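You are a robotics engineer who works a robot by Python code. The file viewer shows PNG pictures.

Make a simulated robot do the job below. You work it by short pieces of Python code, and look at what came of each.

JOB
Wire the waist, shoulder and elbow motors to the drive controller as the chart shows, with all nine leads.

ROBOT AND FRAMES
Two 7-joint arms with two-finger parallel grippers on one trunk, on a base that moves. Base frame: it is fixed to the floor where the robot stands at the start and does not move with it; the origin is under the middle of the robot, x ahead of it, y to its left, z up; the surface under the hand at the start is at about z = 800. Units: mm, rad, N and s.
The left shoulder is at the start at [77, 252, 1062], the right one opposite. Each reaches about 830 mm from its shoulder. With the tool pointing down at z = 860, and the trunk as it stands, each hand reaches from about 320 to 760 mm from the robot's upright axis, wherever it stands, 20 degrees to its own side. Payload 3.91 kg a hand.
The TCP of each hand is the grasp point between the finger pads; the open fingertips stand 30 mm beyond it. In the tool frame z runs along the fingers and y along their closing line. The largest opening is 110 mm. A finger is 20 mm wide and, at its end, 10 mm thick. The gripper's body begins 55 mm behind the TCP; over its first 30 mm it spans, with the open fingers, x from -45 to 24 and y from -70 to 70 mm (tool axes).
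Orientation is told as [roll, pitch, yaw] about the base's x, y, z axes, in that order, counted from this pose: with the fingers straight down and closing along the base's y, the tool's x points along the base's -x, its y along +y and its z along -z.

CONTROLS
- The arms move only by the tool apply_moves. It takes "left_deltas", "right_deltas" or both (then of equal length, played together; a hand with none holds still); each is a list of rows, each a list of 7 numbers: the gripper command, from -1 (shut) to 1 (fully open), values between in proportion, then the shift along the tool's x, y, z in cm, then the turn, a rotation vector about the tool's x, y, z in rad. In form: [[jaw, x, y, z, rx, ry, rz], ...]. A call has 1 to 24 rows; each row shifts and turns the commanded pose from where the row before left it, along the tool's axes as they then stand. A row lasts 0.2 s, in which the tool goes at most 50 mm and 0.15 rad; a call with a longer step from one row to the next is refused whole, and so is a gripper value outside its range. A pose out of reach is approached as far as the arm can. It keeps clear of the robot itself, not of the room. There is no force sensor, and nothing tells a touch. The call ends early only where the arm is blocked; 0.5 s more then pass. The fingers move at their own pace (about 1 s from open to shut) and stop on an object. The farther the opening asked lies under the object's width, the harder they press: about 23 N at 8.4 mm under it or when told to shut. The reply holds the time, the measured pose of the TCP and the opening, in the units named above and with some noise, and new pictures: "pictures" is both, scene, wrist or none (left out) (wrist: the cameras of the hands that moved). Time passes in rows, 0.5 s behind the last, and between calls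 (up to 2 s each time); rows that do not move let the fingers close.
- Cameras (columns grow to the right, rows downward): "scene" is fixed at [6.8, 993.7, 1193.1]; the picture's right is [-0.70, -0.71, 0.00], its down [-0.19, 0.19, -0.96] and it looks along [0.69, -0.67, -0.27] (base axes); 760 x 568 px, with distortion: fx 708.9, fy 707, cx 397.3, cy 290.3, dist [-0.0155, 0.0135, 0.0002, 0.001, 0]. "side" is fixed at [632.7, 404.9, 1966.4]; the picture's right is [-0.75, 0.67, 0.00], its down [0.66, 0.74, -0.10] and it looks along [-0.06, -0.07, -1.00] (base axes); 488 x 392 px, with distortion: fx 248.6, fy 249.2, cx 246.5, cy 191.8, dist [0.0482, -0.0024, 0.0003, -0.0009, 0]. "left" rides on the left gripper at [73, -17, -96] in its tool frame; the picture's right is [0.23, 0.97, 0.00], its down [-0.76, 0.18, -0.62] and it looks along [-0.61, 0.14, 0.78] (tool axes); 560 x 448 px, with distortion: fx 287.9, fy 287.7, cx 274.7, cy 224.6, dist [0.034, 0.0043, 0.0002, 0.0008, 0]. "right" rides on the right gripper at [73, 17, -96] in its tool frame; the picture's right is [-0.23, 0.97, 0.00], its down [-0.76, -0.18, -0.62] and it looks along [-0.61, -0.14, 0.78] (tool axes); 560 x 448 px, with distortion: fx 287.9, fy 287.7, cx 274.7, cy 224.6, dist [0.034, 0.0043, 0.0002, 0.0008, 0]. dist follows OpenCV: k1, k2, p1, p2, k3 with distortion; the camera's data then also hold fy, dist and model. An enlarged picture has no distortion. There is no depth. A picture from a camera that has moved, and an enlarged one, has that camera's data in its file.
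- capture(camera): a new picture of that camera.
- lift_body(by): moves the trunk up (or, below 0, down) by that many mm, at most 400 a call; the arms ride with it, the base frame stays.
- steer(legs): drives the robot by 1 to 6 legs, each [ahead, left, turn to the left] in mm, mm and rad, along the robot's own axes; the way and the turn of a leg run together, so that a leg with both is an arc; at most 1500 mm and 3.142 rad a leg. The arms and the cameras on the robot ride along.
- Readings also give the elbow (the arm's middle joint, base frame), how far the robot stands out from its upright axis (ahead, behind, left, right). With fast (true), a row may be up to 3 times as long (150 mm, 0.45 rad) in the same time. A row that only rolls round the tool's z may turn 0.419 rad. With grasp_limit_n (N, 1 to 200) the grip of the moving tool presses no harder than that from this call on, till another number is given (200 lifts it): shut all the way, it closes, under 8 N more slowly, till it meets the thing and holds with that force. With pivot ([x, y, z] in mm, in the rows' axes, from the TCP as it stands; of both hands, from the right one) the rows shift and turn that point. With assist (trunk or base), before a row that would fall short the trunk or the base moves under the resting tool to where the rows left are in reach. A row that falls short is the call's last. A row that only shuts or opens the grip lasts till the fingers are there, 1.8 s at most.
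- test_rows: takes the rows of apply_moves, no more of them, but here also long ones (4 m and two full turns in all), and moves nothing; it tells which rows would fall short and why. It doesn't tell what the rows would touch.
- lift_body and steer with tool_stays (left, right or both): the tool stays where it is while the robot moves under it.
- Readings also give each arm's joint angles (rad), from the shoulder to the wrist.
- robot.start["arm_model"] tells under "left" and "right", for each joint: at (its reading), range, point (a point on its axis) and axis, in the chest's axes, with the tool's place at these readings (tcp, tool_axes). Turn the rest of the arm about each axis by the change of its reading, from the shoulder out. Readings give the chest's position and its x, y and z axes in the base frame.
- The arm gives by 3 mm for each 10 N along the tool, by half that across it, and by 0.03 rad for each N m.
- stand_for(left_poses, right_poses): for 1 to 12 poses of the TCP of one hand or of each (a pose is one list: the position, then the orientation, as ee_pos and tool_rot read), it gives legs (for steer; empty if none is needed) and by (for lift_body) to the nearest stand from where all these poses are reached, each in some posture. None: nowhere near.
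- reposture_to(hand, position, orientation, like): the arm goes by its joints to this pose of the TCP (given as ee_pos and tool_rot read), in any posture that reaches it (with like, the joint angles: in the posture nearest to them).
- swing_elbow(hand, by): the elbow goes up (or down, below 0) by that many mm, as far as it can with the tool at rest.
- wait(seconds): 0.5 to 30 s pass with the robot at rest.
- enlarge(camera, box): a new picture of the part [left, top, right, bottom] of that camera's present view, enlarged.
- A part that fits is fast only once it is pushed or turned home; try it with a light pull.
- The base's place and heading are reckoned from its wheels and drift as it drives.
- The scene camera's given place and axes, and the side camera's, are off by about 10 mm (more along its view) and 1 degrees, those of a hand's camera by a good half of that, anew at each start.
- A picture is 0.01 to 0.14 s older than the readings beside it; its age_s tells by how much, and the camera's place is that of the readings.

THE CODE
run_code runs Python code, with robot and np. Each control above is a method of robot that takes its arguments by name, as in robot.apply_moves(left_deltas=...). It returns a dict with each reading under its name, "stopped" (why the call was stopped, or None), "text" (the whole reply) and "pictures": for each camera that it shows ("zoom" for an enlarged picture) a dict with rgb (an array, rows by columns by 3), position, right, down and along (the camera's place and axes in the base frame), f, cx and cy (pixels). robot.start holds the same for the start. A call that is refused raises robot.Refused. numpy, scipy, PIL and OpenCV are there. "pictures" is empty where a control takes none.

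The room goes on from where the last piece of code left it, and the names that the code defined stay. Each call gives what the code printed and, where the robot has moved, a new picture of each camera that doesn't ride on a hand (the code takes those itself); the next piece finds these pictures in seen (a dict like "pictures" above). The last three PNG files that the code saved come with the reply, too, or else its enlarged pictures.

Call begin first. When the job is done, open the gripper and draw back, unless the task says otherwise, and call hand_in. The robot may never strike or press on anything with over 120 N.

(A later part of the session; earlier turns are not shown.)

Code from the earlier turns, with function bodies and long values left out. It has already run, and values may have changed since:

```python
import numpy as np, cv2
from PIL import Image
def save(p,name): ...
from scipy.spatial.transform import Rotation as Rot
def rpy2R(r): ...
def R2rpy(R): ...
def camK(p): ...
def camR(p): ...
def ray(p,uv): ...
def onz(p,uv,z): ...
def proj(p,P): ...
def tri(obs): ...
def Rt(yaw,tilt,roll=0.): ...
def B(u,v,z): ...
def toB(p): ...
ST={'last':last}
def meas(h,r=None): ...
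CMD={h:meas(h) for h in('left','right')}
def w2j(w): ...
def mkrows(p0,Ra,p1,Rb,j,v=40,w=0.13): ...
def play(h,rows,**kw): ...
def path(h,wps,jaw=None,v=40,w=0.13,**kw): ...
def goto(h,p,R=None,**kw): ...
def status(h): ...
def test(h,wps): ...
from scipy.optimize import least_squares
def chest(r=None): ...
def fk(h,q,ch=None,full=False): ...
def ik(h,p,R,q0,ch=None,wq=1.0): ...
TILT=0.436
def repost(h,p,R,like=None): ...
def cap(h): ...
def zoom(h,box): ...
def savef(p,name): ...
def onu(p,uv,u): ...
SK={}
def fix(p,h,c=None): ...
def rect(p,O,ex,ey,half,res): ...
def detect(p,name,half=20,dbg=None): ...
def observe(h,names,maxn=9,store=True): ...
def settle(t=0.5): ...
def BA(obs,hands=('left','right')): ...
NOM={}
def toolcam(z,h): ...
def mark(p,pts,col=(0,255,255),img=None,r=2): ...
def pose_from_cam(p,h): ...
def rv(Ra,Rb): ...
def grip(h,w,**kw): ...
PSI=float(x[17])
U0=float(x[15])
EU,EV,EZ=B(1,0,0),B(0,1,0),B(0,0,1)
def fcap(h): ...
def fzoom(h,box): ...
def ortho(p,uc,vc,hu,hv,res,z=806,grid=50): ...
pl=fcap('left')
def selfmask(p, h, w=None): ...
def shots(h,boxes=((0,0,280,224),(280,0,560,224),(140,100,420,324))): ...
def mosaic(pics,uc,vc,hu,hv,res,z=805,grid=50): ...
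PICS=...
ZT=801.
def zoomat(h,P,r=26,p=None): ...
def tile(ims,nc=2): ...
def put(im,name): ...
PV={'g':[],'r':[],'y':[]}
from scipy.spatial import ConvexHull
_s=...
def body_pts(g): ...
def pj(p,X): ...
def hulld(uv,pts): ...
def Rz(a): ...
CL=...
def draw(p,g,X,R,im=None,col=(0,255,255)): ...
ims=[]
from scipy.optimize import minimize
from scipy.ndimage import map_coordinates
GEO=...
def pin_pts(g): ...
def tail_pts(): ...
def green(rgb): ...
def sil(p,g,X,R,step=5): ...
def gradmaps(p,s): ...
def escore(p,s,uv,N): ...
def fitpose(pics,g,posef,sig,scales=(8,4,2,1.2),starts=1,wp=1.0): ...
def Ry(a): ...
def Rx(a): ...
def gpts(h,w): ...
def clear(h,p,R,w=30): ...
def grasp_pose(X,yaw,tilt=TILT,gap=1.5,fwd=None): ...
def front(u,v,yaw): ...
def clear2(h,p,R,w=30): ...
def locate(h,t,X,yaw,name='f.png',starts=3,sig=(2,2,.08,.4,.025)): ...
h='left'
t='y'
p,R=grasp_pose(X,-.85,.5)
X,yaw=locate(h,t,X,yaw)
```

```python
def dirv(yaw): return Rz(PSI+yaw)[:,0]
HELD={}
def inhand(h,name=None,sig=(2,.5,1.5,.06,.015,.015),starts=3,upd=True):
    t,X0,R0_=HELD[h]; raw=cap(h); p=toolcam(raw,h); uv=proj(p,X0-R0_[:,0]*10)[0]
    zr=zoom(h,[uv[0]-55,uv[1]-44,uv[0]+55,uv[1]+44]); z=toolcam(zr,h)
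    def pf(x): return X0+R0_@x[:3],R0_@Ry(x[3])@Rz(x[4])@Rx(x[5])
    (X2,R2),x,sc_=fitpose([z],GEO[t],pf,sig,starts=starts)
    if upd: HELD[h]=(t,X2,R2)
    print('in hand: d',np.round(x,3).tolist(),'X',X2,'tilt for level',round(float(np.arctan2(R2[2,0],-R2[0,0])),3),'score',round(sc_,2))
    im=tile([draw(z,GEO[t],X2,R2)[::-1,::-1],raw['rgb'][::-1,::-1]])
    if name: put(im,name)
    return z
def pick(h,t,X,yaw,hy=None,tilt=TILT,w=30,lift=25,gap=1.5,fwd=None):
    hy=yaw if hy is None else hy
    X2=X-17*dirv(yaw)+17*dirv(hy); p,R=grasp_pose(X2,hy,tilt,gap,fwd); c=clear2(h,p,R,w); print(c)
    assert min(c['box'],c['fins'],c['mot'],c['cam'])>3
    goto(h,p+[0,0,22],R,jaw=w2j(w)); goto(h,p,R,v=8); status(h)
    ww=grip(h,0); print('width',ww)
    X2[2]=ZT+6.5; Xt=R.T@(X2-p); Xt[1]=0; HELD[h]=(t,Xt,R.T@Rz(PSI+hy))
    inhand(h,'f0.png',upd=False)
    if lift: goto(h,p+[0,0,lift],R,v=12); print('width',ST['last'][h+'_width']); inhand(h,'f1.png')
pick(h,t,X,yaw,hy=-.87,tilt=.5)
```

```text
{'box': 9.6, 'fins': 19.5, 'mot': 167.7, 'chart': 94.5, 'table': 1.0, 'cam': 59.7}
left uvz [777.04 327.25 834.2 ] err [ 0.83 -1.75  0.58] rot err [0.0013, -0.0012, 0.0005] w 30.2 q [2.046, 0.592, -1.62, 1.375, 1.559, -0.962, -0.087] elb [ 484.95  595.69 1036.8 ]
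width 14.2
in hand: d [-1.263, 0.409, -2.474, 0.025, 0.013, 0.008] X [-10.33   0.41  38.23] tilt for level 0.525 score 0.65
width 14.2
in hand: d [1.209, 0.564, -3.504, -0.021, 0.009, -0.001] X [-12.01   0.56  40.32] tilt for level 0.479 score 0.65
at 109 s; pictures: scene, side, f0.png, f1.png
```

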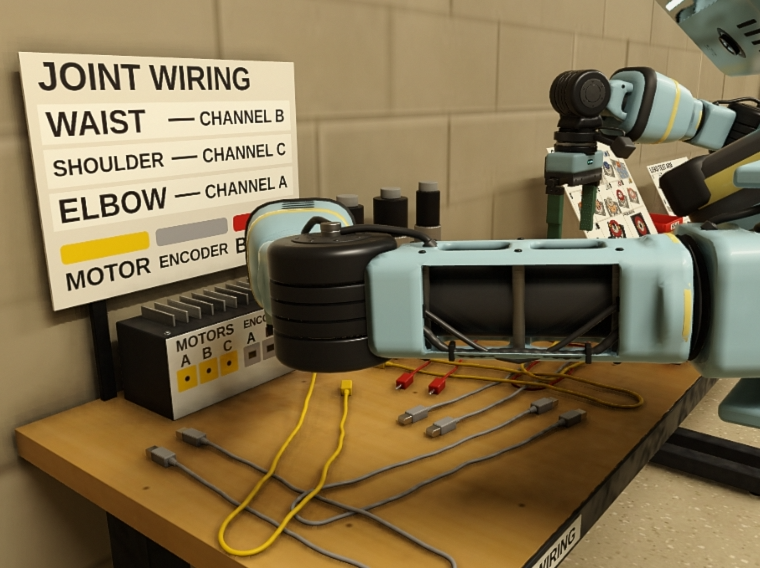

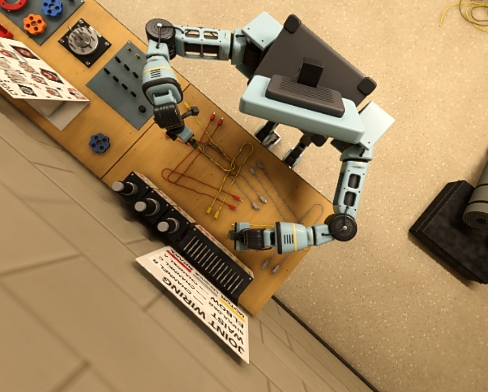

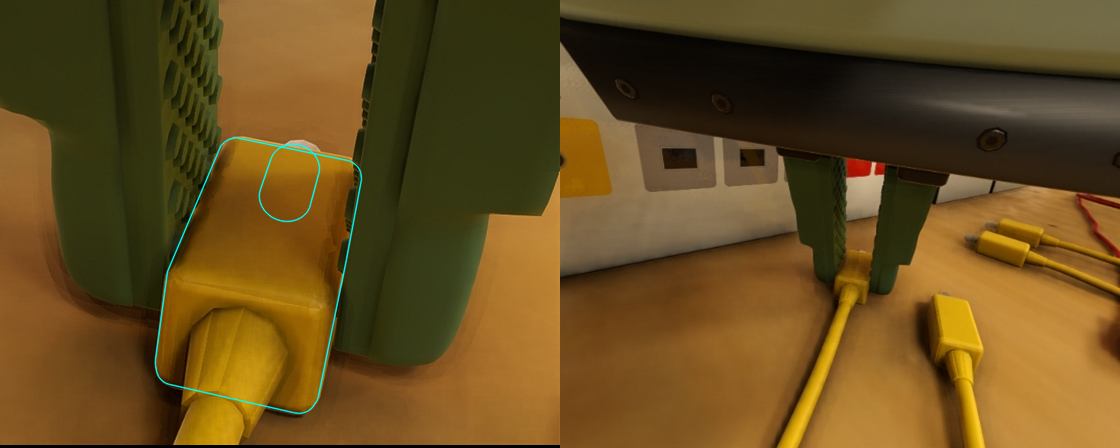

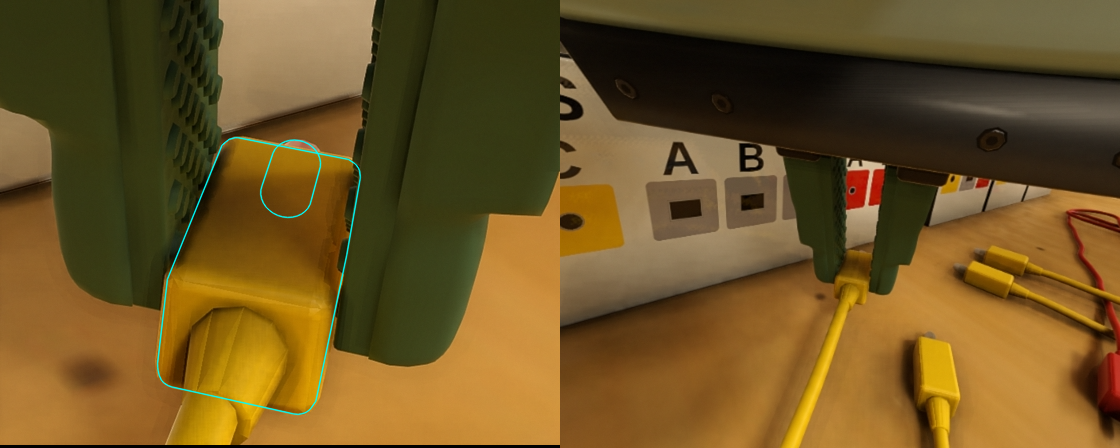

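```python
def tool_for(h,P,yaw=0,pitch=0):
    t,Xt,Rp=HELD[h]; R=Rz(PSI+yaw)@Ry(pitch)@Rp.T; return P-R@Xt,R
def view_pose(h,T,az,el,D,off=.35):
    R=Rt(PSI+az,np.pi/2-el-off); d=dirv(az)*np.cos(el)-EZ*np.sin(el); c=T-d*D; return c-R@NOM[h][0],R
t_,Xt,Rp=HELD['left']; HELD['left']=(t_,np.array([-11.,0.3,38.]),Rt(PSI,.5).T@Rz(PSI))
p,R=tool_for('left',SK['Am']-21*EU); print(toB(p),clear2('left',p,R,15))
pv,Rv=view_pose('right',SK['Am']-12*EU,1.2,.42,310); print(toB(pv),clear2('right',pv,Rv,0))
print(test('right',[(B(680,150,980),Rt(PSI+.6,.6)),(pv,Rv)]))
path('left',[(CMD['left'][0]+B(-20,10,30),None),(p+B(-25,0,10),R),(p,R)],v=20,w=.1); status('left')
grip('right',0); path('right',[(B(680,150,980),Rt(PSI+.6,.6)),(pv,Rv)]); status('right'); settle()
zv=zoomat('right',SK['Am']-14*EU,40); zo=inhand('left',upd=False)
zs=zoom('scene',[140,330,267,425])
put(tile([zv['rgb'][::-1,::-1],zo['rgb'][::-1,::-1],cap('right')['rgb'][::-1,::-1],cap('left')['rgb'][::-1,::-1]]),'f.png')
```

```text
[798.83 481.13 878.5 ] {'box': 24.8, 'fins': 34.8, 'mot': 265.1, 'chart': 109.8, 'table': 45.9, 'cam': 104.5}
[792.37 323.05 962.41] {'box': 51.2, 'fins': 51.6, 'mot': 63.9, 'chart': 78.0, 'table': 132.6, 'cam': 148.8}
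every row is in reach
left uvz [796.32 479.94 879.  ] err [-2.52 -1.19  0.5 ] rot err [0.0007, 0.0011, 0.0011] w 14.2 q [2.157, 0.785, -1.677, 1.452, 1.258, -1.112, 0.77] elb [ 450.84  647.48 1069.8 ]
right uvz [792.23 323.9  964.2 ] err [-0.14  0.85  1.79] rot err [0.0017, -0.0025, 0.0024] w 0.0 q [2.054, -0.115, -1.265, 0.738, 1.625, -0.988, -0.471] elb [ 512.85   -3.05 1058.  ]
in hand: d [3.12, 0.31, -1.711, -0.058, 0.006, 0.017] X [-12.92   0.61  41.  ] tilt for level 0.442 score 0.55
at 117 s; pictures: scene, side, f.png
```

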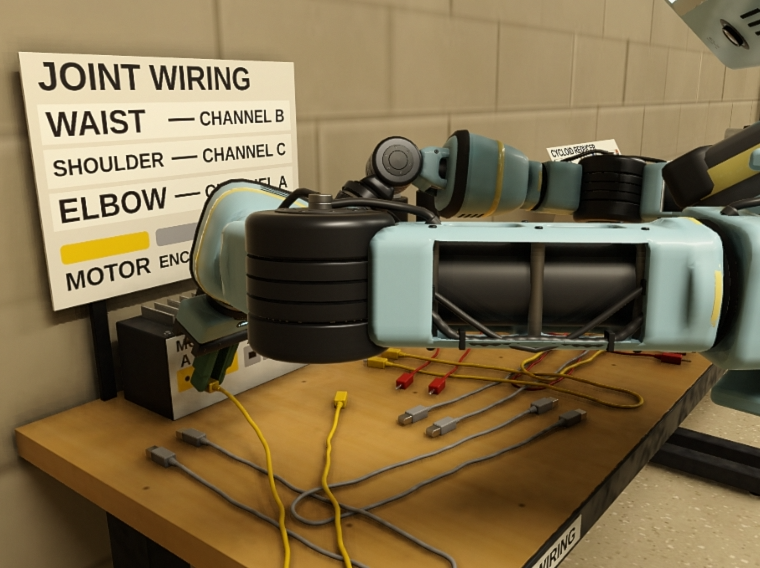

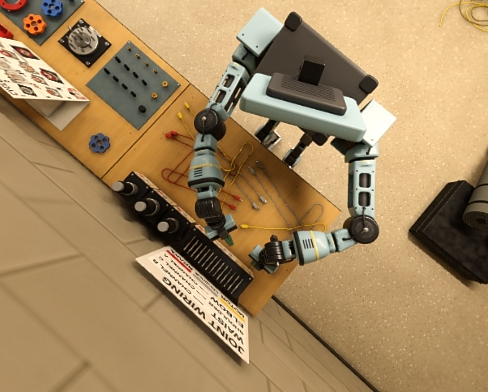

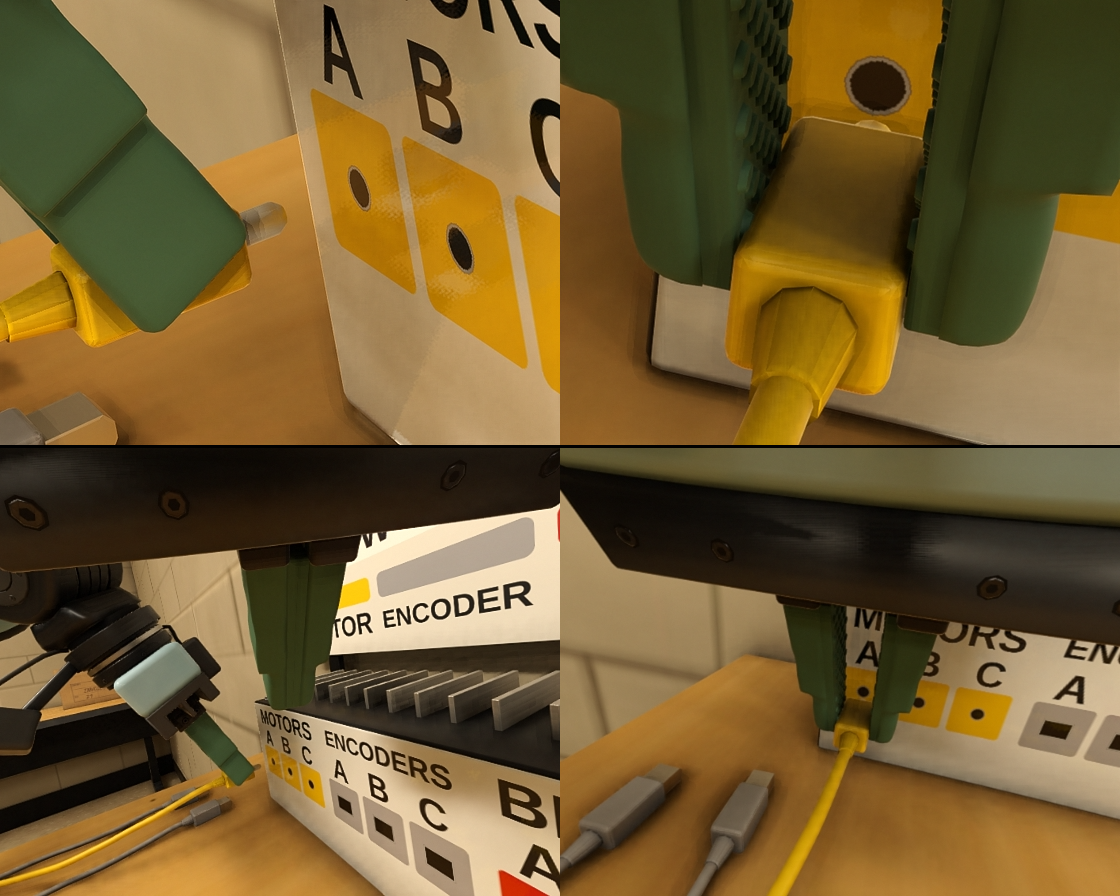

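```python
DONE={}
def detect(p,name,half=12,dbg=None):
    res=.1; im,P=rect(p,SK[name],-EV,-EZ,half,res)
    g=cv2.GaussianBlur(im[...,0].astype(float),(0,0),1.0); A0={'m':39,'b':17,'e':122}[name[1]]
    ref=np.percentile(g,70); best=None
    for th in(.62,.72,.5):
        m=(g<th*ref).astype(np.uint8); n,lab,st,ce=cv2.connectedComponentsWithStats(m)
        for i in range(1,n):
            x,y,w,hh,a=st[i]; A=a*res*res
            if not .8*A0<A<1.25*A0: continue
            if x<2 or y<2 or x+w>m.shape[1]-2 or y+hh>m.shape[0]-2: continue
            fill=a/(w*hh)
            if name[1]=='e':
                if fill<.88 or not 1.33<w/hh<1.56: continue
            elif not(.72<fill<.84 and .88<w/hh<1.14): continue
            d=np.linalg.norm(ce[i]-np.array(m.shape[::-1])/2)
            if best is None or d<best[0]: best=(d,ce[i],w*res,hh*res)
        if best: break
    if dbg: Image.fromarray(im).save(dbg)
    if best is None: return None
    X=P[0,0]+best[1][0]*res*(-EV)+best[1][1]*res*(-EZ)
    return proj(p,X)[0],X,best[2:]
def shiftcam(p,d):
    q={k:v for k,v in p.items()}; q['position']=p['position']+d[:3]; R2=Rot.from_rotvec(d[3:]).as_matrix()@camR(p); q['right'],q['down'],q['along']=R2.T; return q
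def register(h,target,zs=(),nmax=4,st=.7,sr=.0016,half=12):
    p=fcap(h); obs=[]; mk=selfmask(p,h) if False else None
    cand=sorted([n for n in SK if n not in DONE],key=lambda n:np.linalg.norm(SK[n]-SK[target]))[:9]
    gm=green(p['rgb'])
    for nm in cand:
        if len(obs)>=nmax: break
        d=None
        for z in zs:
            uv=proj(z,SK[nm])[0]
            if 30<uv[0]<530 and 30<uv[1]<415:
                d=detect(z,nm,half)
                if d is not None: break
        if d is None:
            uv=proj(p,SK[nm])[0]
            if not(20<uv[0]<540 and 20<uv[1]<300) or (SK[nm]-p['position'])@p['along']<50: continue
            if nm!=target and gm[int(uv[1])-2:int(uv[1])+3,int(uv[0])-2:int(uv[0])+3].all(): continue
            z=zoomat(h,SK[nm],half+6,p); d=detect(z,nm,half)
        if d is not None: obs.append((nm,z,d[0]))
    def f(x):
        o=[]
        for nm,z,uv in obs:
            q=shiftcam(z,x); o+=list((pj(q,SK[nm][None])[0]-uv)/z['f']*np.linalg.norm(SK[nm]-z['position'])/(.04 if nm==target else .08))
        return np.r_[o,x[:3]/st,x[3:]/sr]
    s=least_squares(f,np.zeros(6),x_scale=[1,1,1,.003,.003,.003],loss='soft_l1',f_scale=3)
    print(' reg',h,[o[0] for o in obs],'dt',toB(s.x[:3]),'dr',s.x[3:]*1000,'res',np.round(np.abs(s.fun[:-6]).max()*.08,2) if obs else None)
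    return s.x,len(obs)
OTHER={'left':'right','right':'left'}
def toolpose_from(p,h):
    tc=toolcam(p,h); R=camR(p)@camR(tc).T; return p['position']-R@tc['position'],R
def measure(h,target,two=True,sig=(1.5,.4,1.5,.04,.012,.012),name='f.png',starts=2,upd=True):
    settle(); t,Xt,Rp=HELD[h]; p=fcap(h); tp,tR=toolpose_from(p,h); Xw=tp+tR@Xt
    z=zoomat(h,Xw-(tR@Rp)[:,0]*3+EZ*2,30,p); d,n=register(h,target,[z]); z=shiftcam(z,d); tp,tR=toolpose_from(z,h); pics=[z]
    if two:
        o=OTHER[h]; z2=zoomat(o,Xw-EU*3,40); d2,n2=register(o,target,[z2]); pics.append(shiftcam(z2,d2))
    def pf(x): return tp+tR@(Xt+Rp@x[:3]),tR@Rp@Ry(x[3])@Rz(x[4])@Rx(x[5])
    if two or upd:
        (X,R),x,sc_=fitpose(pics,GEO[t],pf,sig,starts=starts)
        if upd: HELD[h]=(t,tR.T@(X-tp),tR.T@R)
    else: x=np.zeros(6);X,R=pf(x);sc_=0
    tip=X+R[:,0]*GEO[t]['l']; e=toB(tip-SK[target]); ang=Rot.from_matrix(Rz(PSI).T@R).as_rotvec()
    print('tip-socket (u,v,z)',e,'roll,pitch,yaw',np.round(ang,3).tolist(),'d',np.round(x,3).tolist(),'score',round(sc_,2),'Xt',HELD[h][1])
    if name: put(tile([mark(q,[SK[target]],(255,0,255),draw(q,GEO[t],X,R))[::-1,::-1] for q in pics]),name)
    return X,R,e,ang
X,R,e,ang=measure('left','Am')
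```

```text
reg left ['Am', 'Cm', 'Ae'] dt [ 0.87 -1.05 -0.76] dr [ 0.26  0.31 -0.63] res 0.05
 reg right ['Am', 'Bm', 'Cm', 'Ae'] dt [-0.68 -0.31 -0.31] dr [-0.6   0.52  1.38] res 0.04
tip-socket (u,v,z) [-14.8   -0.77   1.17] roll,pitch,yaw [0.012, 0.015, 0.014] d [-1.878, -0.031, 0.701, 0.013, 0.013, 0.01] score 0.45 Xt [-9.69  0.27 36.48]
at 118 s; pictures: scene, side, f.png
```

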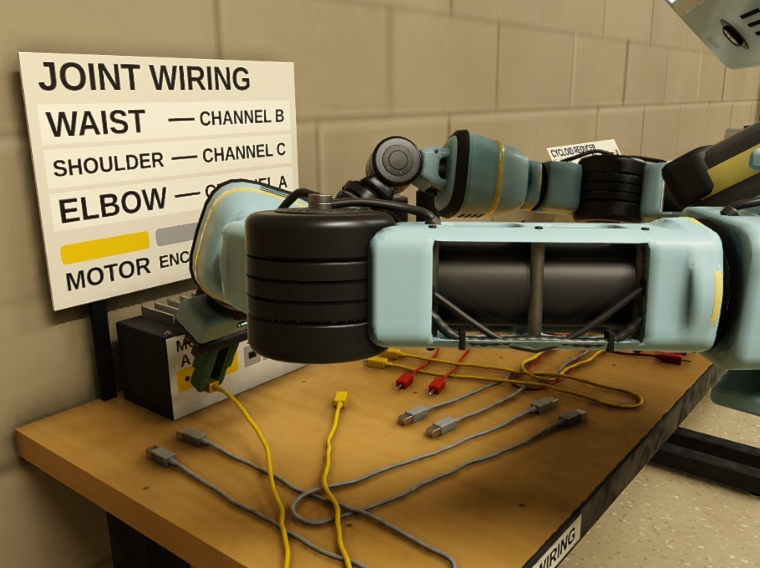

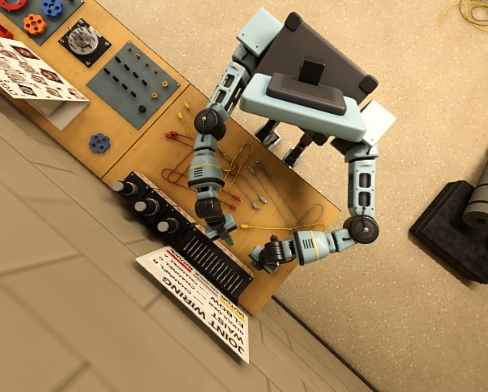

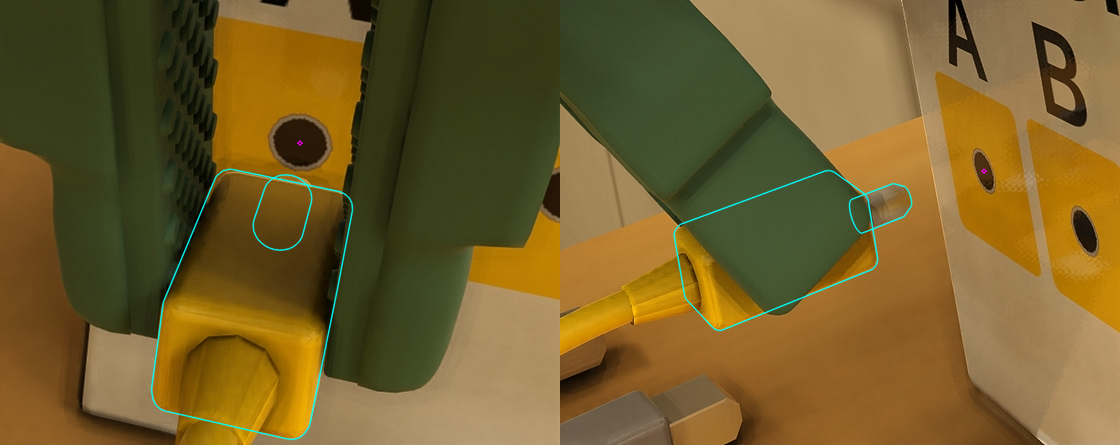

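```python
def correct(h,target,X,R,standoff,rot=True,v=6):
    t=HELD[h][0]; tip=X+R[:,0]*GEO[t]['l']; want=SK[target]-EU*standoff
    dR=Rz(PSI)@R.T if rot else np.eye(3); p,Rc=CMD[h]
    goto(h,want+dR@(p-tip),dR@Rc,v=v)
GEO['y'].update(W=14.7,H=12.7,L=27.8)
correct('left','Am',X,R,4.); X,R,e,ang=measure('left','Am',sig=(.7,.3,.7,.02,.01,.01))
```

```text
reg left ['Bm', 'Cm', 'Ae'] dt [ 0.24 -0.64  0.24] dr [-0.47 -0.34 -0.21] res 0.01
 reg right ['Am', 'Bm', 'Cm', 'Ae'] dt [-0.66 -0.23 -0.35] dr [-0.72  0.51  1.14] res 0.05
tip-socket (u,v,z) [-4.1   0.3   0.35] roll,pitch,yaw [-0.007, -0.006, 0.017] d [-0.004, 0.493, -0.215, -0.002, 0.017, -0.004] score 0.49 Xt [-9.58  0.76 36.66]
at 119 s; pictures: scene, side, f.png
```

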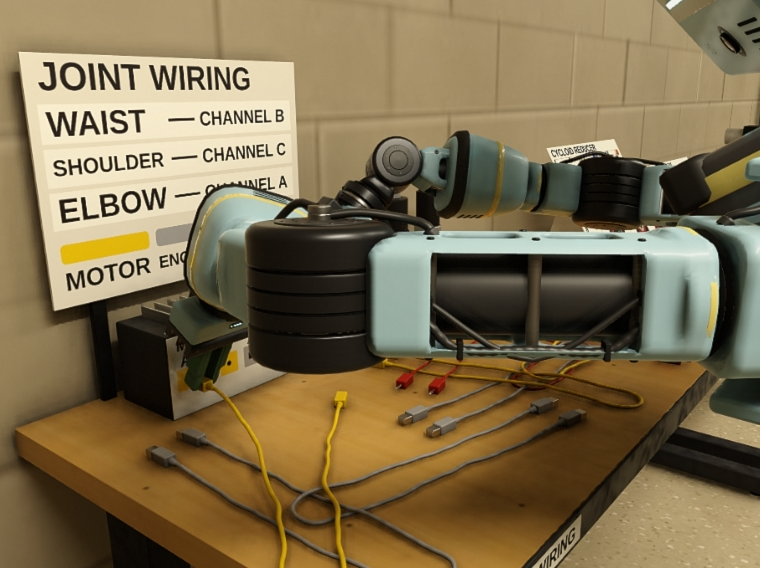

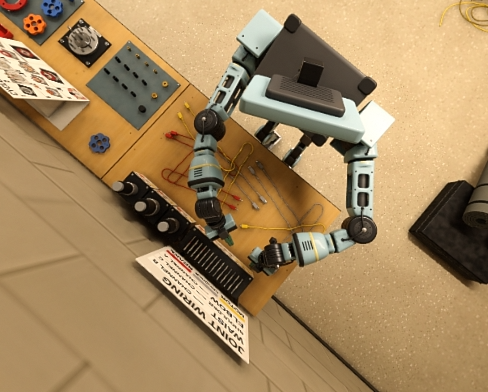

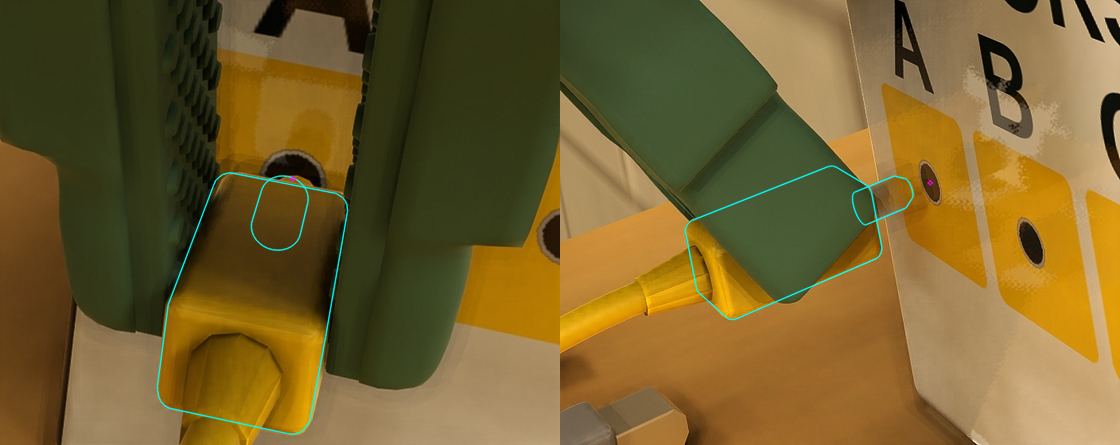

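```python
def push(h,d,v=2.5,dv=0,dz=0): goto(h,CMD[h][0]+B(d,dv,dz),None,v=v); status(h)
P_seat=CMD['left'][0]+EU*(-e[0]+9)
push('left',-e[0]+9+2.5,dv=0,dz=-.3)
X,R,e,ang=measure('left','Am',sig=(1.5,.3,.7,.02,.005,.005),upd=False)
```

```text
left uvz [819.48 482.58 877.2 ] err [-5.37 -0.11  0.69] rot err [0.0009, 0.0081, 0.0042] w 14.2 q [2.15, 0.735, -1.669, 1.332, 1.299, -1.077, 0.686] elb [ 460.04  634.85 1064.2 ]
 reg left ['Bm', 'Cm', 'Ae'] dt [-0.2   0.11  0.1 ] dr [ 0.23  0.04 -0.15] res 0.01
 reg right ['Bm', 'Cm', 'Ae', 'Be'] dt [-0.29  0.2   0.11] dr [0.84 0.22 0.04] res 0.04
tip-socket (u,v,z) [ 8.74  1.11 -0.93] roll,pitch,yaw [-0.005, -0.009, 0.019] d [1.129, -0.001, -0.498, -0.011, -0.001, -0.0] score 0.42 Xt [-9.58  0.76 36.66]
at 122 s; pictures: scene, side, f.png
```

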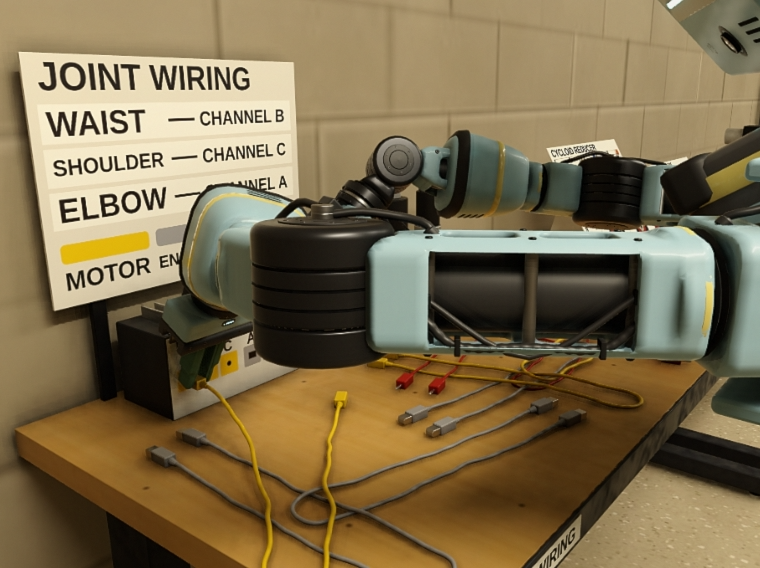

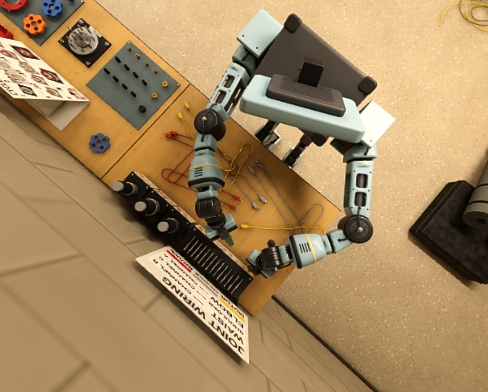

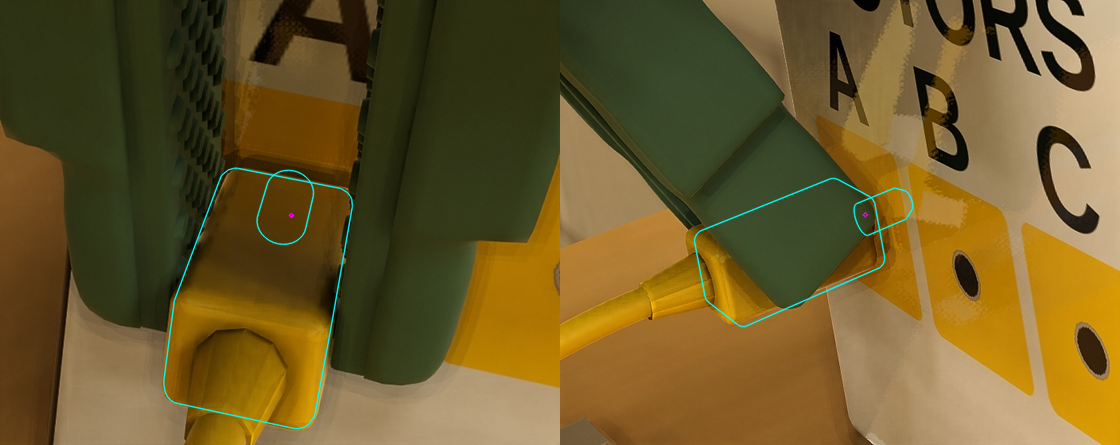

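```python
def sil(p,g,X,R,step=5):
    parts=[body_pts(g),pin_pts(g),tail_pts()]; uvs=[pj(p,q@R.T+X) for q in parts]; hs=[ConvexHull(u) for u in uvs]
    dep=[np.linalg.norm(q.mean(0)@R.T+X-p['position']) for q in parts]
    P3=[];N=[]
    for i in((0,) if g.get('nopin') else (0,1)):
        vs=hs[i].vertices; uv=uvs[i][vs]; q=parts[i][vs]; uv2=np.r_[uv,uv[:1]]; q2=np.r_[q,q[:1]]
        cs=np.r_[0,np.cumsum(np.linalg.norm(np.diff(uv2,axis=0),axis=1))]; t=np.arange(0,cs[-1],step if i==0 else step*.6)
        k=np.clip(np.searchsorted(cs,t,'right')-1,0,len(uv)-1); a=((t-cs[k])/np.maximum(cs[k+1]-cs[k],1e-9))[:,None]
        Q=q2[k]*(1-a)+q2[k+1]*a; U=uv2[k]*(1-a)+uv2[k+1]*a; T=uv2[k+1]-uv2[k]; T/=np.linalg.norm(T,axis=1)[:,None]+1e-9
        keep=np.ones(len(U),bool)
        for j in range(3):
            if j==i: continue
            e=hs[j].equations; ins=(U@e[:,:2].T+e[:,2]).max(1)<2
            if i==0 and j==1 and (dep[1]>dep[0] or g.get('nopin')): continue
            keep&=~ins
        P3.append(Q[keep]);N.append(np.c_[T[:,1],-T[:,0]][keep])
    return np.vstack(P3),np.vstack(N)
def drawb(p,g,X,R,col=(0,255,255),im=None):
    im=np.ascontiguousarray(p['rgb'].copy()) if im is None else im
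    uv=pj(p,body_pts(g)@R.T+X); hl=uv[ConvexHull(uv).vertices]; cv2.polylines(im,[np.round(hl*16).astype(np.int32)],True,col,1,cv2.LINE_AA,4); return im
def seatcheck(target,t,hands,name='f.png',raw=False):
    settle(); pics=[]; DN=dict(DONE); DONE[target]=t
    for o in hands:
        z=zoomat(o,SK[target]-EU*14,26); d,n=register(o,target,[z]); pics.append(shiftcam(z,d))
    DONE.clear();DONE.update(DN)
    g=dict(GEO[t],nopin=True)
    def pf(x): return SK[target]+B(*x[:3]),Rz(PSI)@Ry(x[3])@Rz(x[4])@Rx(x[5])
    (X,R),x,sc_=fitpose(pics,g,pf,(1.5,.4,.4,.02,.02,.03),scales=(4,2,1.2),starts=3)
    print(target,'front face - socket',np.round(x,3).tolist(),'score',round(sc_,2))
    ims=[drawb(q,g,SK[target],Rz(PSI))[::-1,::-1] for q in pics]
    if raw: ims+=[q['rgb'][::-1,::-1] for q in pics]
    if name: put(tile(ims),name)
    return x
seatcheck('Am','y',['left','right'],raw=True)
```

```text
reg left ['Bm', 'Cm', 'Ae'] dt [-0.19  0.09  0.11] dr [-0.26 -0.04  0.09] res 0.01
 reg right ['Bm', 'Cm', 'Ae', 'Be'] dt [-0.26  0.14  0.17] dr [0.87 0.18 0.01] res 0.03
Am front face - socket [-1.363, 0.862, -0.353, -0.001, 0.02, -0.008] score 0.49
at 122 s; pictures: scene, side, f.png
```

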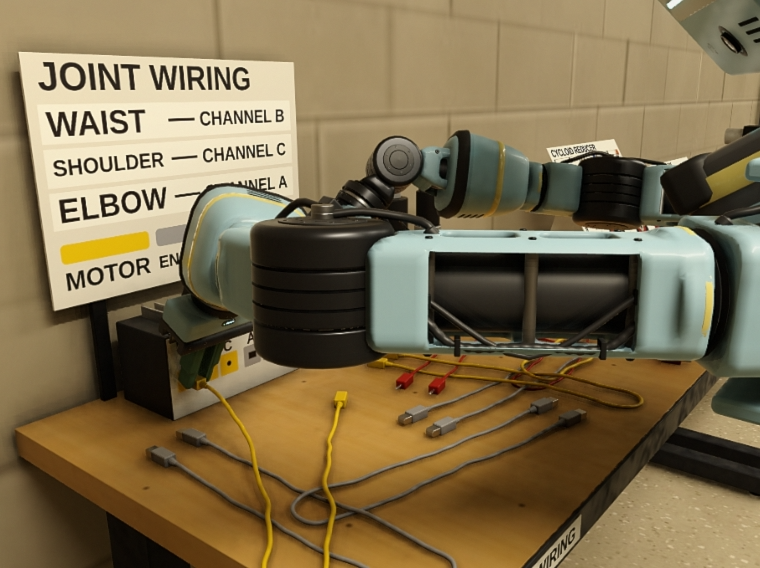

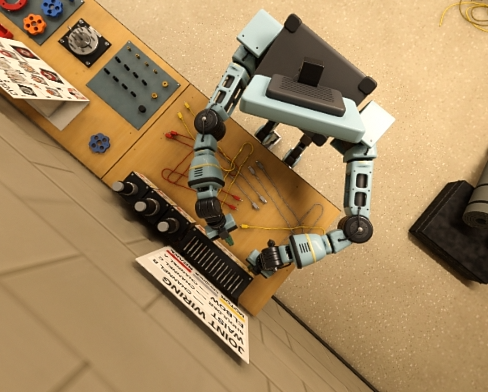

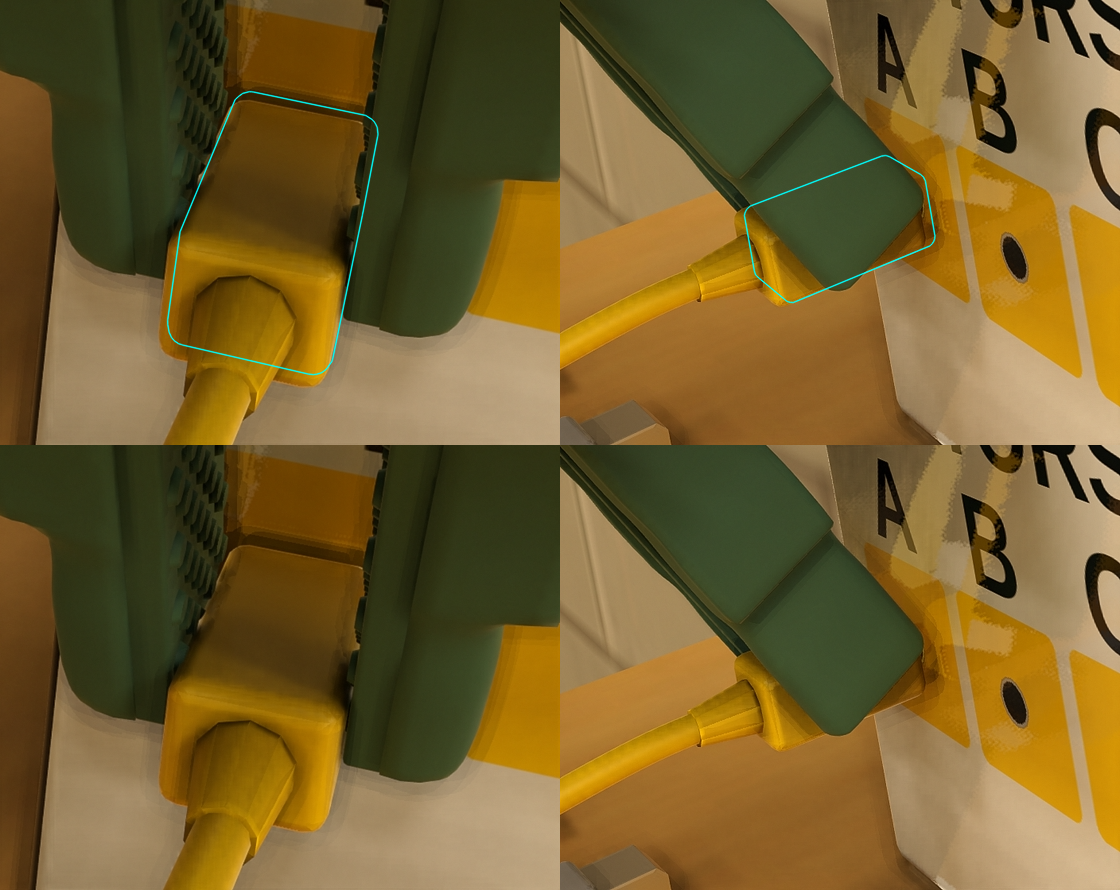

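```python
push('left',2,v=1,dv=-.8)
x=seatcheck('Am','y',['left','right'])
status('left')
```

```text
left uvz [821.81 482.67 877.6 ] err [-5.04  0.78  1.09] rot err [0.0017, 0.0092, 0.0057] w 14.2 q [2.149, 0.728, -1.667, 1.319, 1.3, -1.077, 0.682] elb [ 460.48  632.16 1068.  ]
 reg left ['Bm', 'Cm', 'Ae'] dt [ 0.39 -0.17  0.33] dr [-0.52 -0.45  0.28] res 0.01
 reg right ['Bm', 'Cm', 'Ae', 'Be'] dt [-0.24  0.14  0.16] dr [0.72 0.14 0.21] res 0.03
Am front face - socket [0.577, 0.789, -0.268, -0.006, 0.018, -0.025] score 0.49
left uvz [821.81 482.67 877.6 ] err [-5.04  0.78  1.09] rot err [0.0017, 0.0092, 0.0077] w 14.2 q [2.149, 0.726, -1.667, 1.318, 1.3, -1.077, 0.682] elb [ 460.48  632.16 1068.  ]
at 123 s; pictures: scene, side, f.png
```

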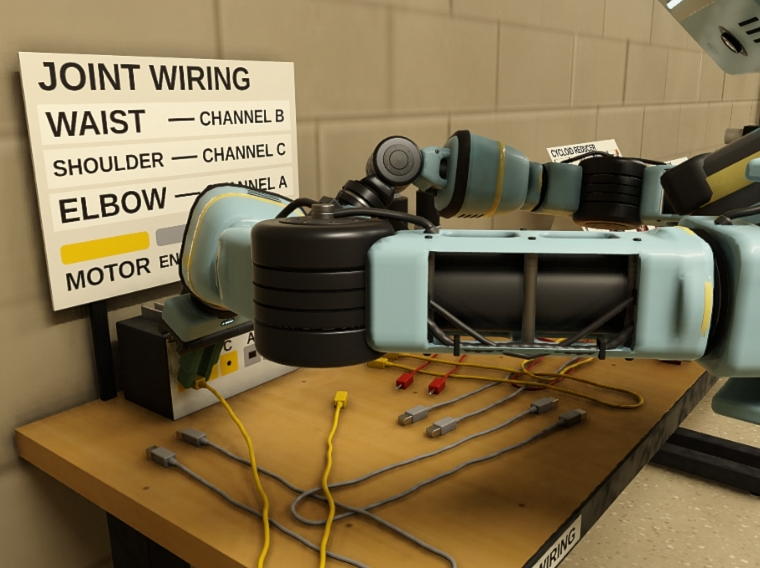

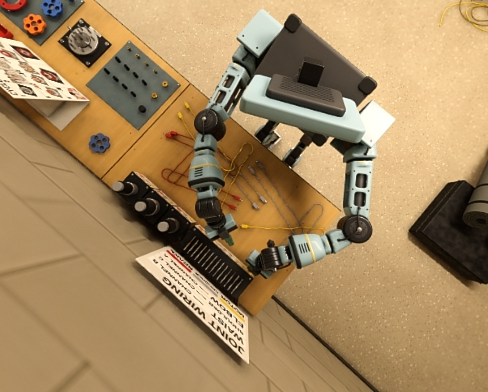

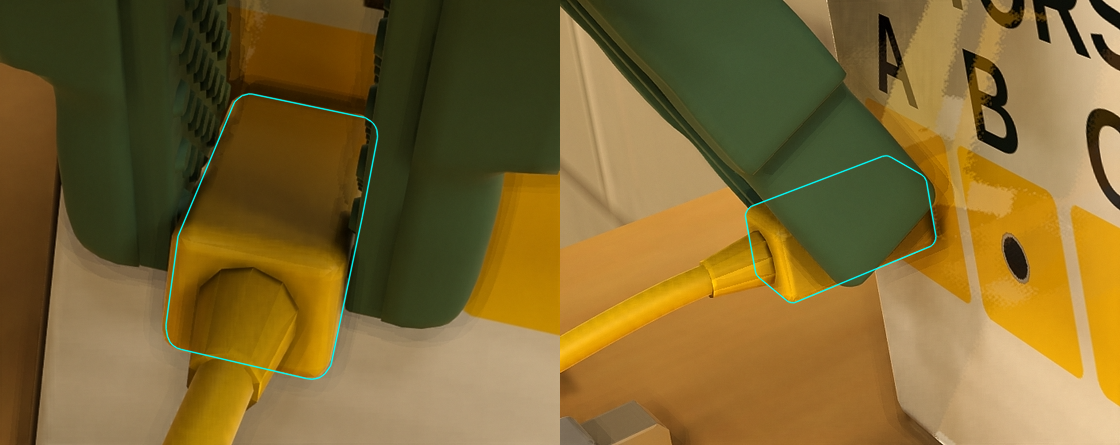

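```python
push('left',1.5,v=1)
x=seatcheck('Am','y',['left','right'],name=None)
print('cmd beyond nominal seat',toB(CMD['left'][0]-P_seat))
push('left',-6.5,v=1.5)
x=seatcheck('Am','y',['left','right'])
```

```text
left uvz [821.99 482.55 877.7 ] err [-6.36  0.66  1.19] rot err [0.0003, 0.0131, 0.0062] w 14.2 q [2.149, 0.723, -1.665, 1.309, 1.306, -1.08, 0.677] elb [ 464.07  634.1  1068.5 ]
 reg left ['Bm', 'Cm', 'Ae'] dt [-0.65  0.45  0.43] dr [-0.61 -0.13  0.16] res 0.03
 reg right ['Bm', 'Cm', 'Ae', 'Be'] dt [-0.53 -0.25 -0.59] dr [-0.13  0.66 -0.06] res 0.04
Am front face - socket [0.352, 0.722, -0.132, 0.001, 0.023, -0.015] score 0.5
cmd beyond nominal seat [ 6.  -0.8 -0.3]
left uvz [821.6 482.6 877.3] err [-0.25  0.71  0.79] rot err [0.0038, -0.0006, 0.0082] w 14.2 q [2.147, 0.735, -1.665, 1.333, 1.285, -1.072, 0.698] elb [ 459.87  636.59 1065.4 ]
 reg left ['Bm', 'Cm', 'Ae'] dt [-0.15 -0.51  0.66] dr [-0.33 -0.43 -0.55] res 0.01
 reg right ['Bm', 'Cm', 'Ae', 'Be'] dt [-0.   -0.21  0.02] dr [ 0.4   0.04 -0.1 ] res 0.04
Am front face - socket [0.526, 0.77, -0.408, -0.013, 0.022, -0.019] score 0.49
at 126 s; pictures: scene, side, f.png
```

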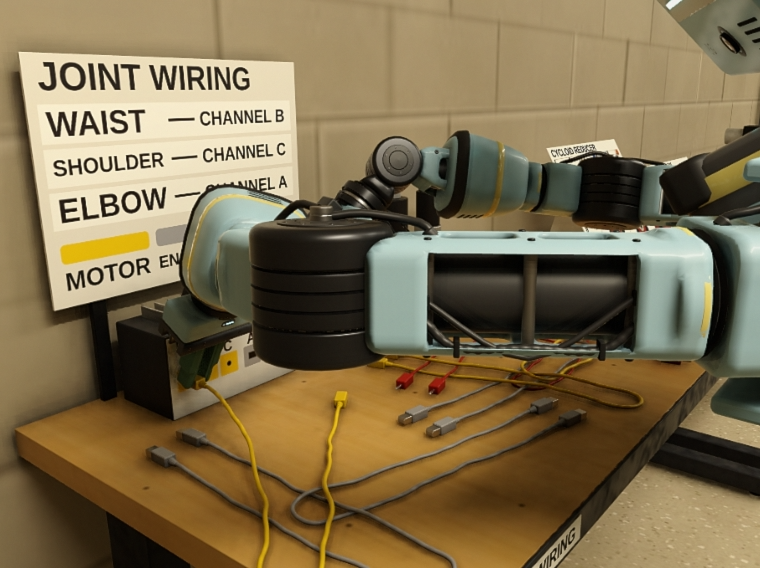

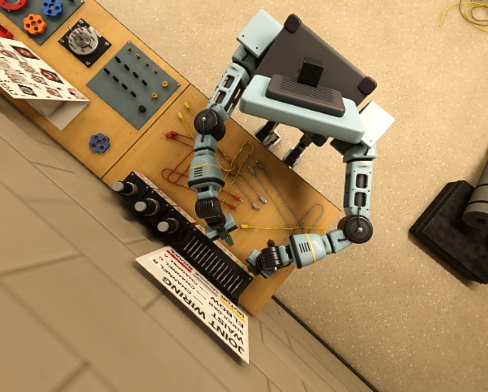

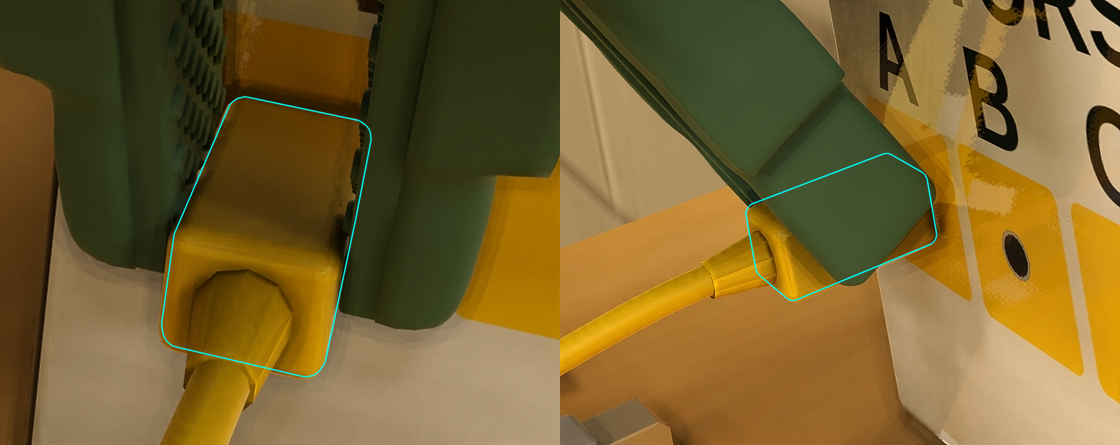

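```python
push('left',-1.2,v=1.5)
x=seatcheck('Am','y',['left','right'],name=None)
push('left',6.7,v=2); push('left',-4.5,v=2.5)
def release(h,target,t,w=24):
    grip(h,w); DONE[target]=t; HELD.pop(h,None); p,R=CMD[h]
    path(h,[(p+B(-4,0,20),None),(p+B(-25,0,55),None)],v=12)
release('left','Am','y')
x=seatcheck('Am','y',['left','right'],raw=True)
```

```text
left uvz [821.5  482.61 877.2 ] err [0.85 0.72 0.69] rot err [0.0009, -0.005, 0.0052] w 14.2 q [2.147, 0.738, -1.663, 1.342, 1.281, -1.068, 0.702] elb [ 458.06  636.63 1065.5 ]
 reg left ['Bm', 'Cm', 'Ae'] dt [-0.64  0.75  0.25] dr [-0.9  -0.06  0.55] res 0.03
 reg right ['Bm', 'Cm', 'Ae', 'Be'] dt [-0.19 -0.39  0.01] dr [ 0.67  0.2  -0.24] res 0.03
Am front face - socket [0.411, 0.758, -0.46, -0.009, 0.023, -0.006] score 0.49
left uvz [821.99 482.55 877.7 ] err [-5.36  0.66  1.19] rot err [0.0012, 0.0132, 0.0067] w 14.2 q [2.145, 0.721, -1.66, 1.309, 1.302, -1.084, 0.677] elb [ 460.84  633.33 1063.  ]
left uvz [821.68 482.49 877.4 ] err [-1.17  0.6   0.89] rot err [0.0008, 0.0021, 0.0067] w 14.2 q [2.143, 0.733, -1.66, 1.332, 1.285, -1.079, 0.695] elb [ 460.85  634.13 1064.5 ]
 reg left ['Bm', 'Cm', 'Ae', 'Be'] dt [ 0.31 -0.54 -0.12] dr [ 0.28 -0.07 -0.7 ] res 0.02
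 reg right ['Bm', 'Cm', 'Ae', 'Be'] dt [-0.07 -0.3   0.06] dr [ 0.59  0.09 -0.21] res 0.03
Am front face - socket [0.097, 0.1, -0.058, -0.006, -0.004, -0.04] score 0.73
at 132 s; pictures: scene, side, f.png
```

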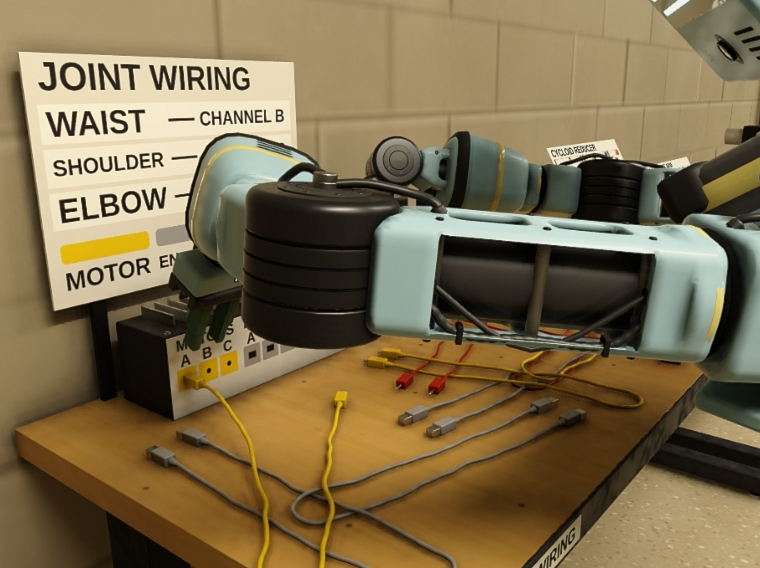

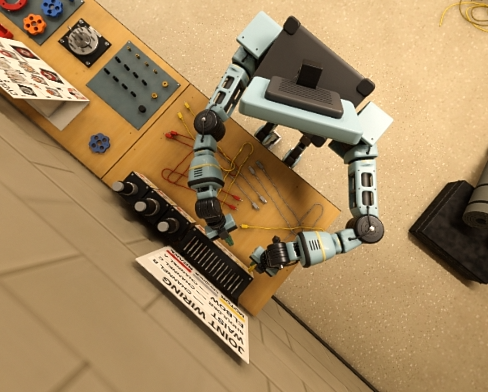

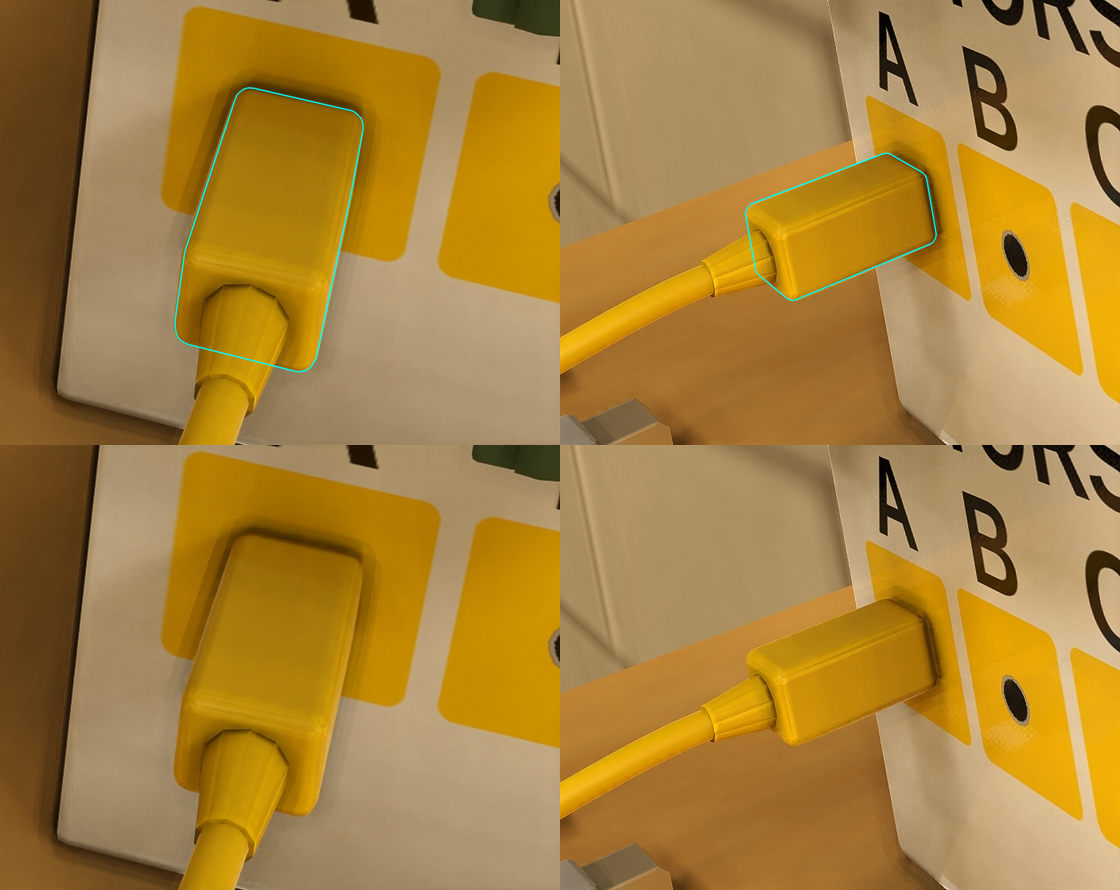

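```python
for t_ in 'rg': GEO[t_].update(W=14.8,H=12.8,L=27.9)
def inhand(h,name=None,upd=False):
    t,X0,R0_=HELD[h]; raw=cap(h); p=toolcam(raw,h); uv=proj(p,X0-R0_[:,0]*8)[0]
    zr=zoom(h,[uv[0]-55,uv[1]-44,uv[0]+55,uv[1]+44]); z=toolcam(zr,h)
    def pf(x): return X0+R0_@np.array([x[0],0,x[1]]),R0_@Ry(x[2])
    (X2,R2),x,sc_=fitpose([z],GEO[t],pf,(2,.25,.012),starts=3,wp=2)
    if upd: HELD[h]=(t,X2,R2)
    print('in hand: d',np.round(x,3).tolist(),'X',X2,'score',round(sc_,2))
    if name: put(tile([draw(z,GEO[t],X2,R2)[::-1,::-1],raw['rgb'][::-1,::-1]]),name)
    return z
def pick(h,t,X,yaw,hy=None,tilt=TILT,w=30,lift=20,gap=1.5,fwd=None,side=0):
    hy=yaw if hy is None else hy
    X2=X-17*dirv(yaw)+17*dirv(hy); fwd=(30*np.sin(tilt)+10*np.cos(tilt)+6.5) if fwd is None else fwd
    p,R=grasp_pose(X2+side*dirv(hy+np.pi/2),hy,tilt,gap,fwd); c=clear2(h,p,R,w)
    assert min(c['box'],c['fins'],c['mot'],c['cam'])>3,c
    goto(h,p+[0,0,22],R,jaw=w2j(w)); goto(h,p,R,v=8); print('err',toB(meas(h)[0]-p))
    ww=grip(h,0); X2=X2.copy(); X2[2]=ZT+6.0; Xt=R.T@(X2-p); Xt[1]=0; HELD[h]=(t,Xt,R.T@Rz(PSI+hy))
    if lift: goto(h,p+[0,0,lift],R,v=12)
    print('width',ww,ST['last'][h+'_width']); inhand(h,'f1.png',upd=True)
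def hover(h,t,u,v,yaw,hy=None,tilt=TILT,via=(),w=44,up=30,**kw):
    X=front(u,v,yaw); hy=yaw if hy is None else hy; p,R=grasp_pose(X,hy,tilt); c=clear2(h,p+[0,0,up],R,w)
    assert min(c['box'],c['fins'],c['mot'],c['cam'])>3,c
    wps=list(via)+[(p+[0,0,110],R),(p+[0,0,up],R)]; tx=test(h,wps+[(p,R)])
    if 'every row' not in tx: print(tx); raise RuntimeError('reach')
    path(h,wps,jaw=w2j(w)); status(h); return locate(h,t,X,yaw,**kw)
def home(h,u=620,v=None,z=990):
    v=(-90 if h=='right' else 480) if v is None else v
    goto(h,B(u,v,z),Rt(PSI,TILT))
path('right',[(B(720,250,990),Rt(PSI+.8,.7)),(B(660,120,990),Rt(PSI,TILT))]); home('left')
X,yaw=hover('right','y',773,170,.19,w=36)
```

```text
right uvz [758.35 171.45 867.6 ] err [-1.66  3.95  3.68] rot err [0.0018, -0.0026, -0.002] w 36.1 q [2.094, 0.204, -1.564, 1.33, 1.171, -1.3, 0.979] elb [ 518.95 -109.5  1044.6 ]
plug front [783.87 174.09 807.28] yaw 0.223 d [-2.879, 1.445, 0.033, -0.215, 0.025] score 0.7
at 138 s; pictures: scene, side, f.png
```

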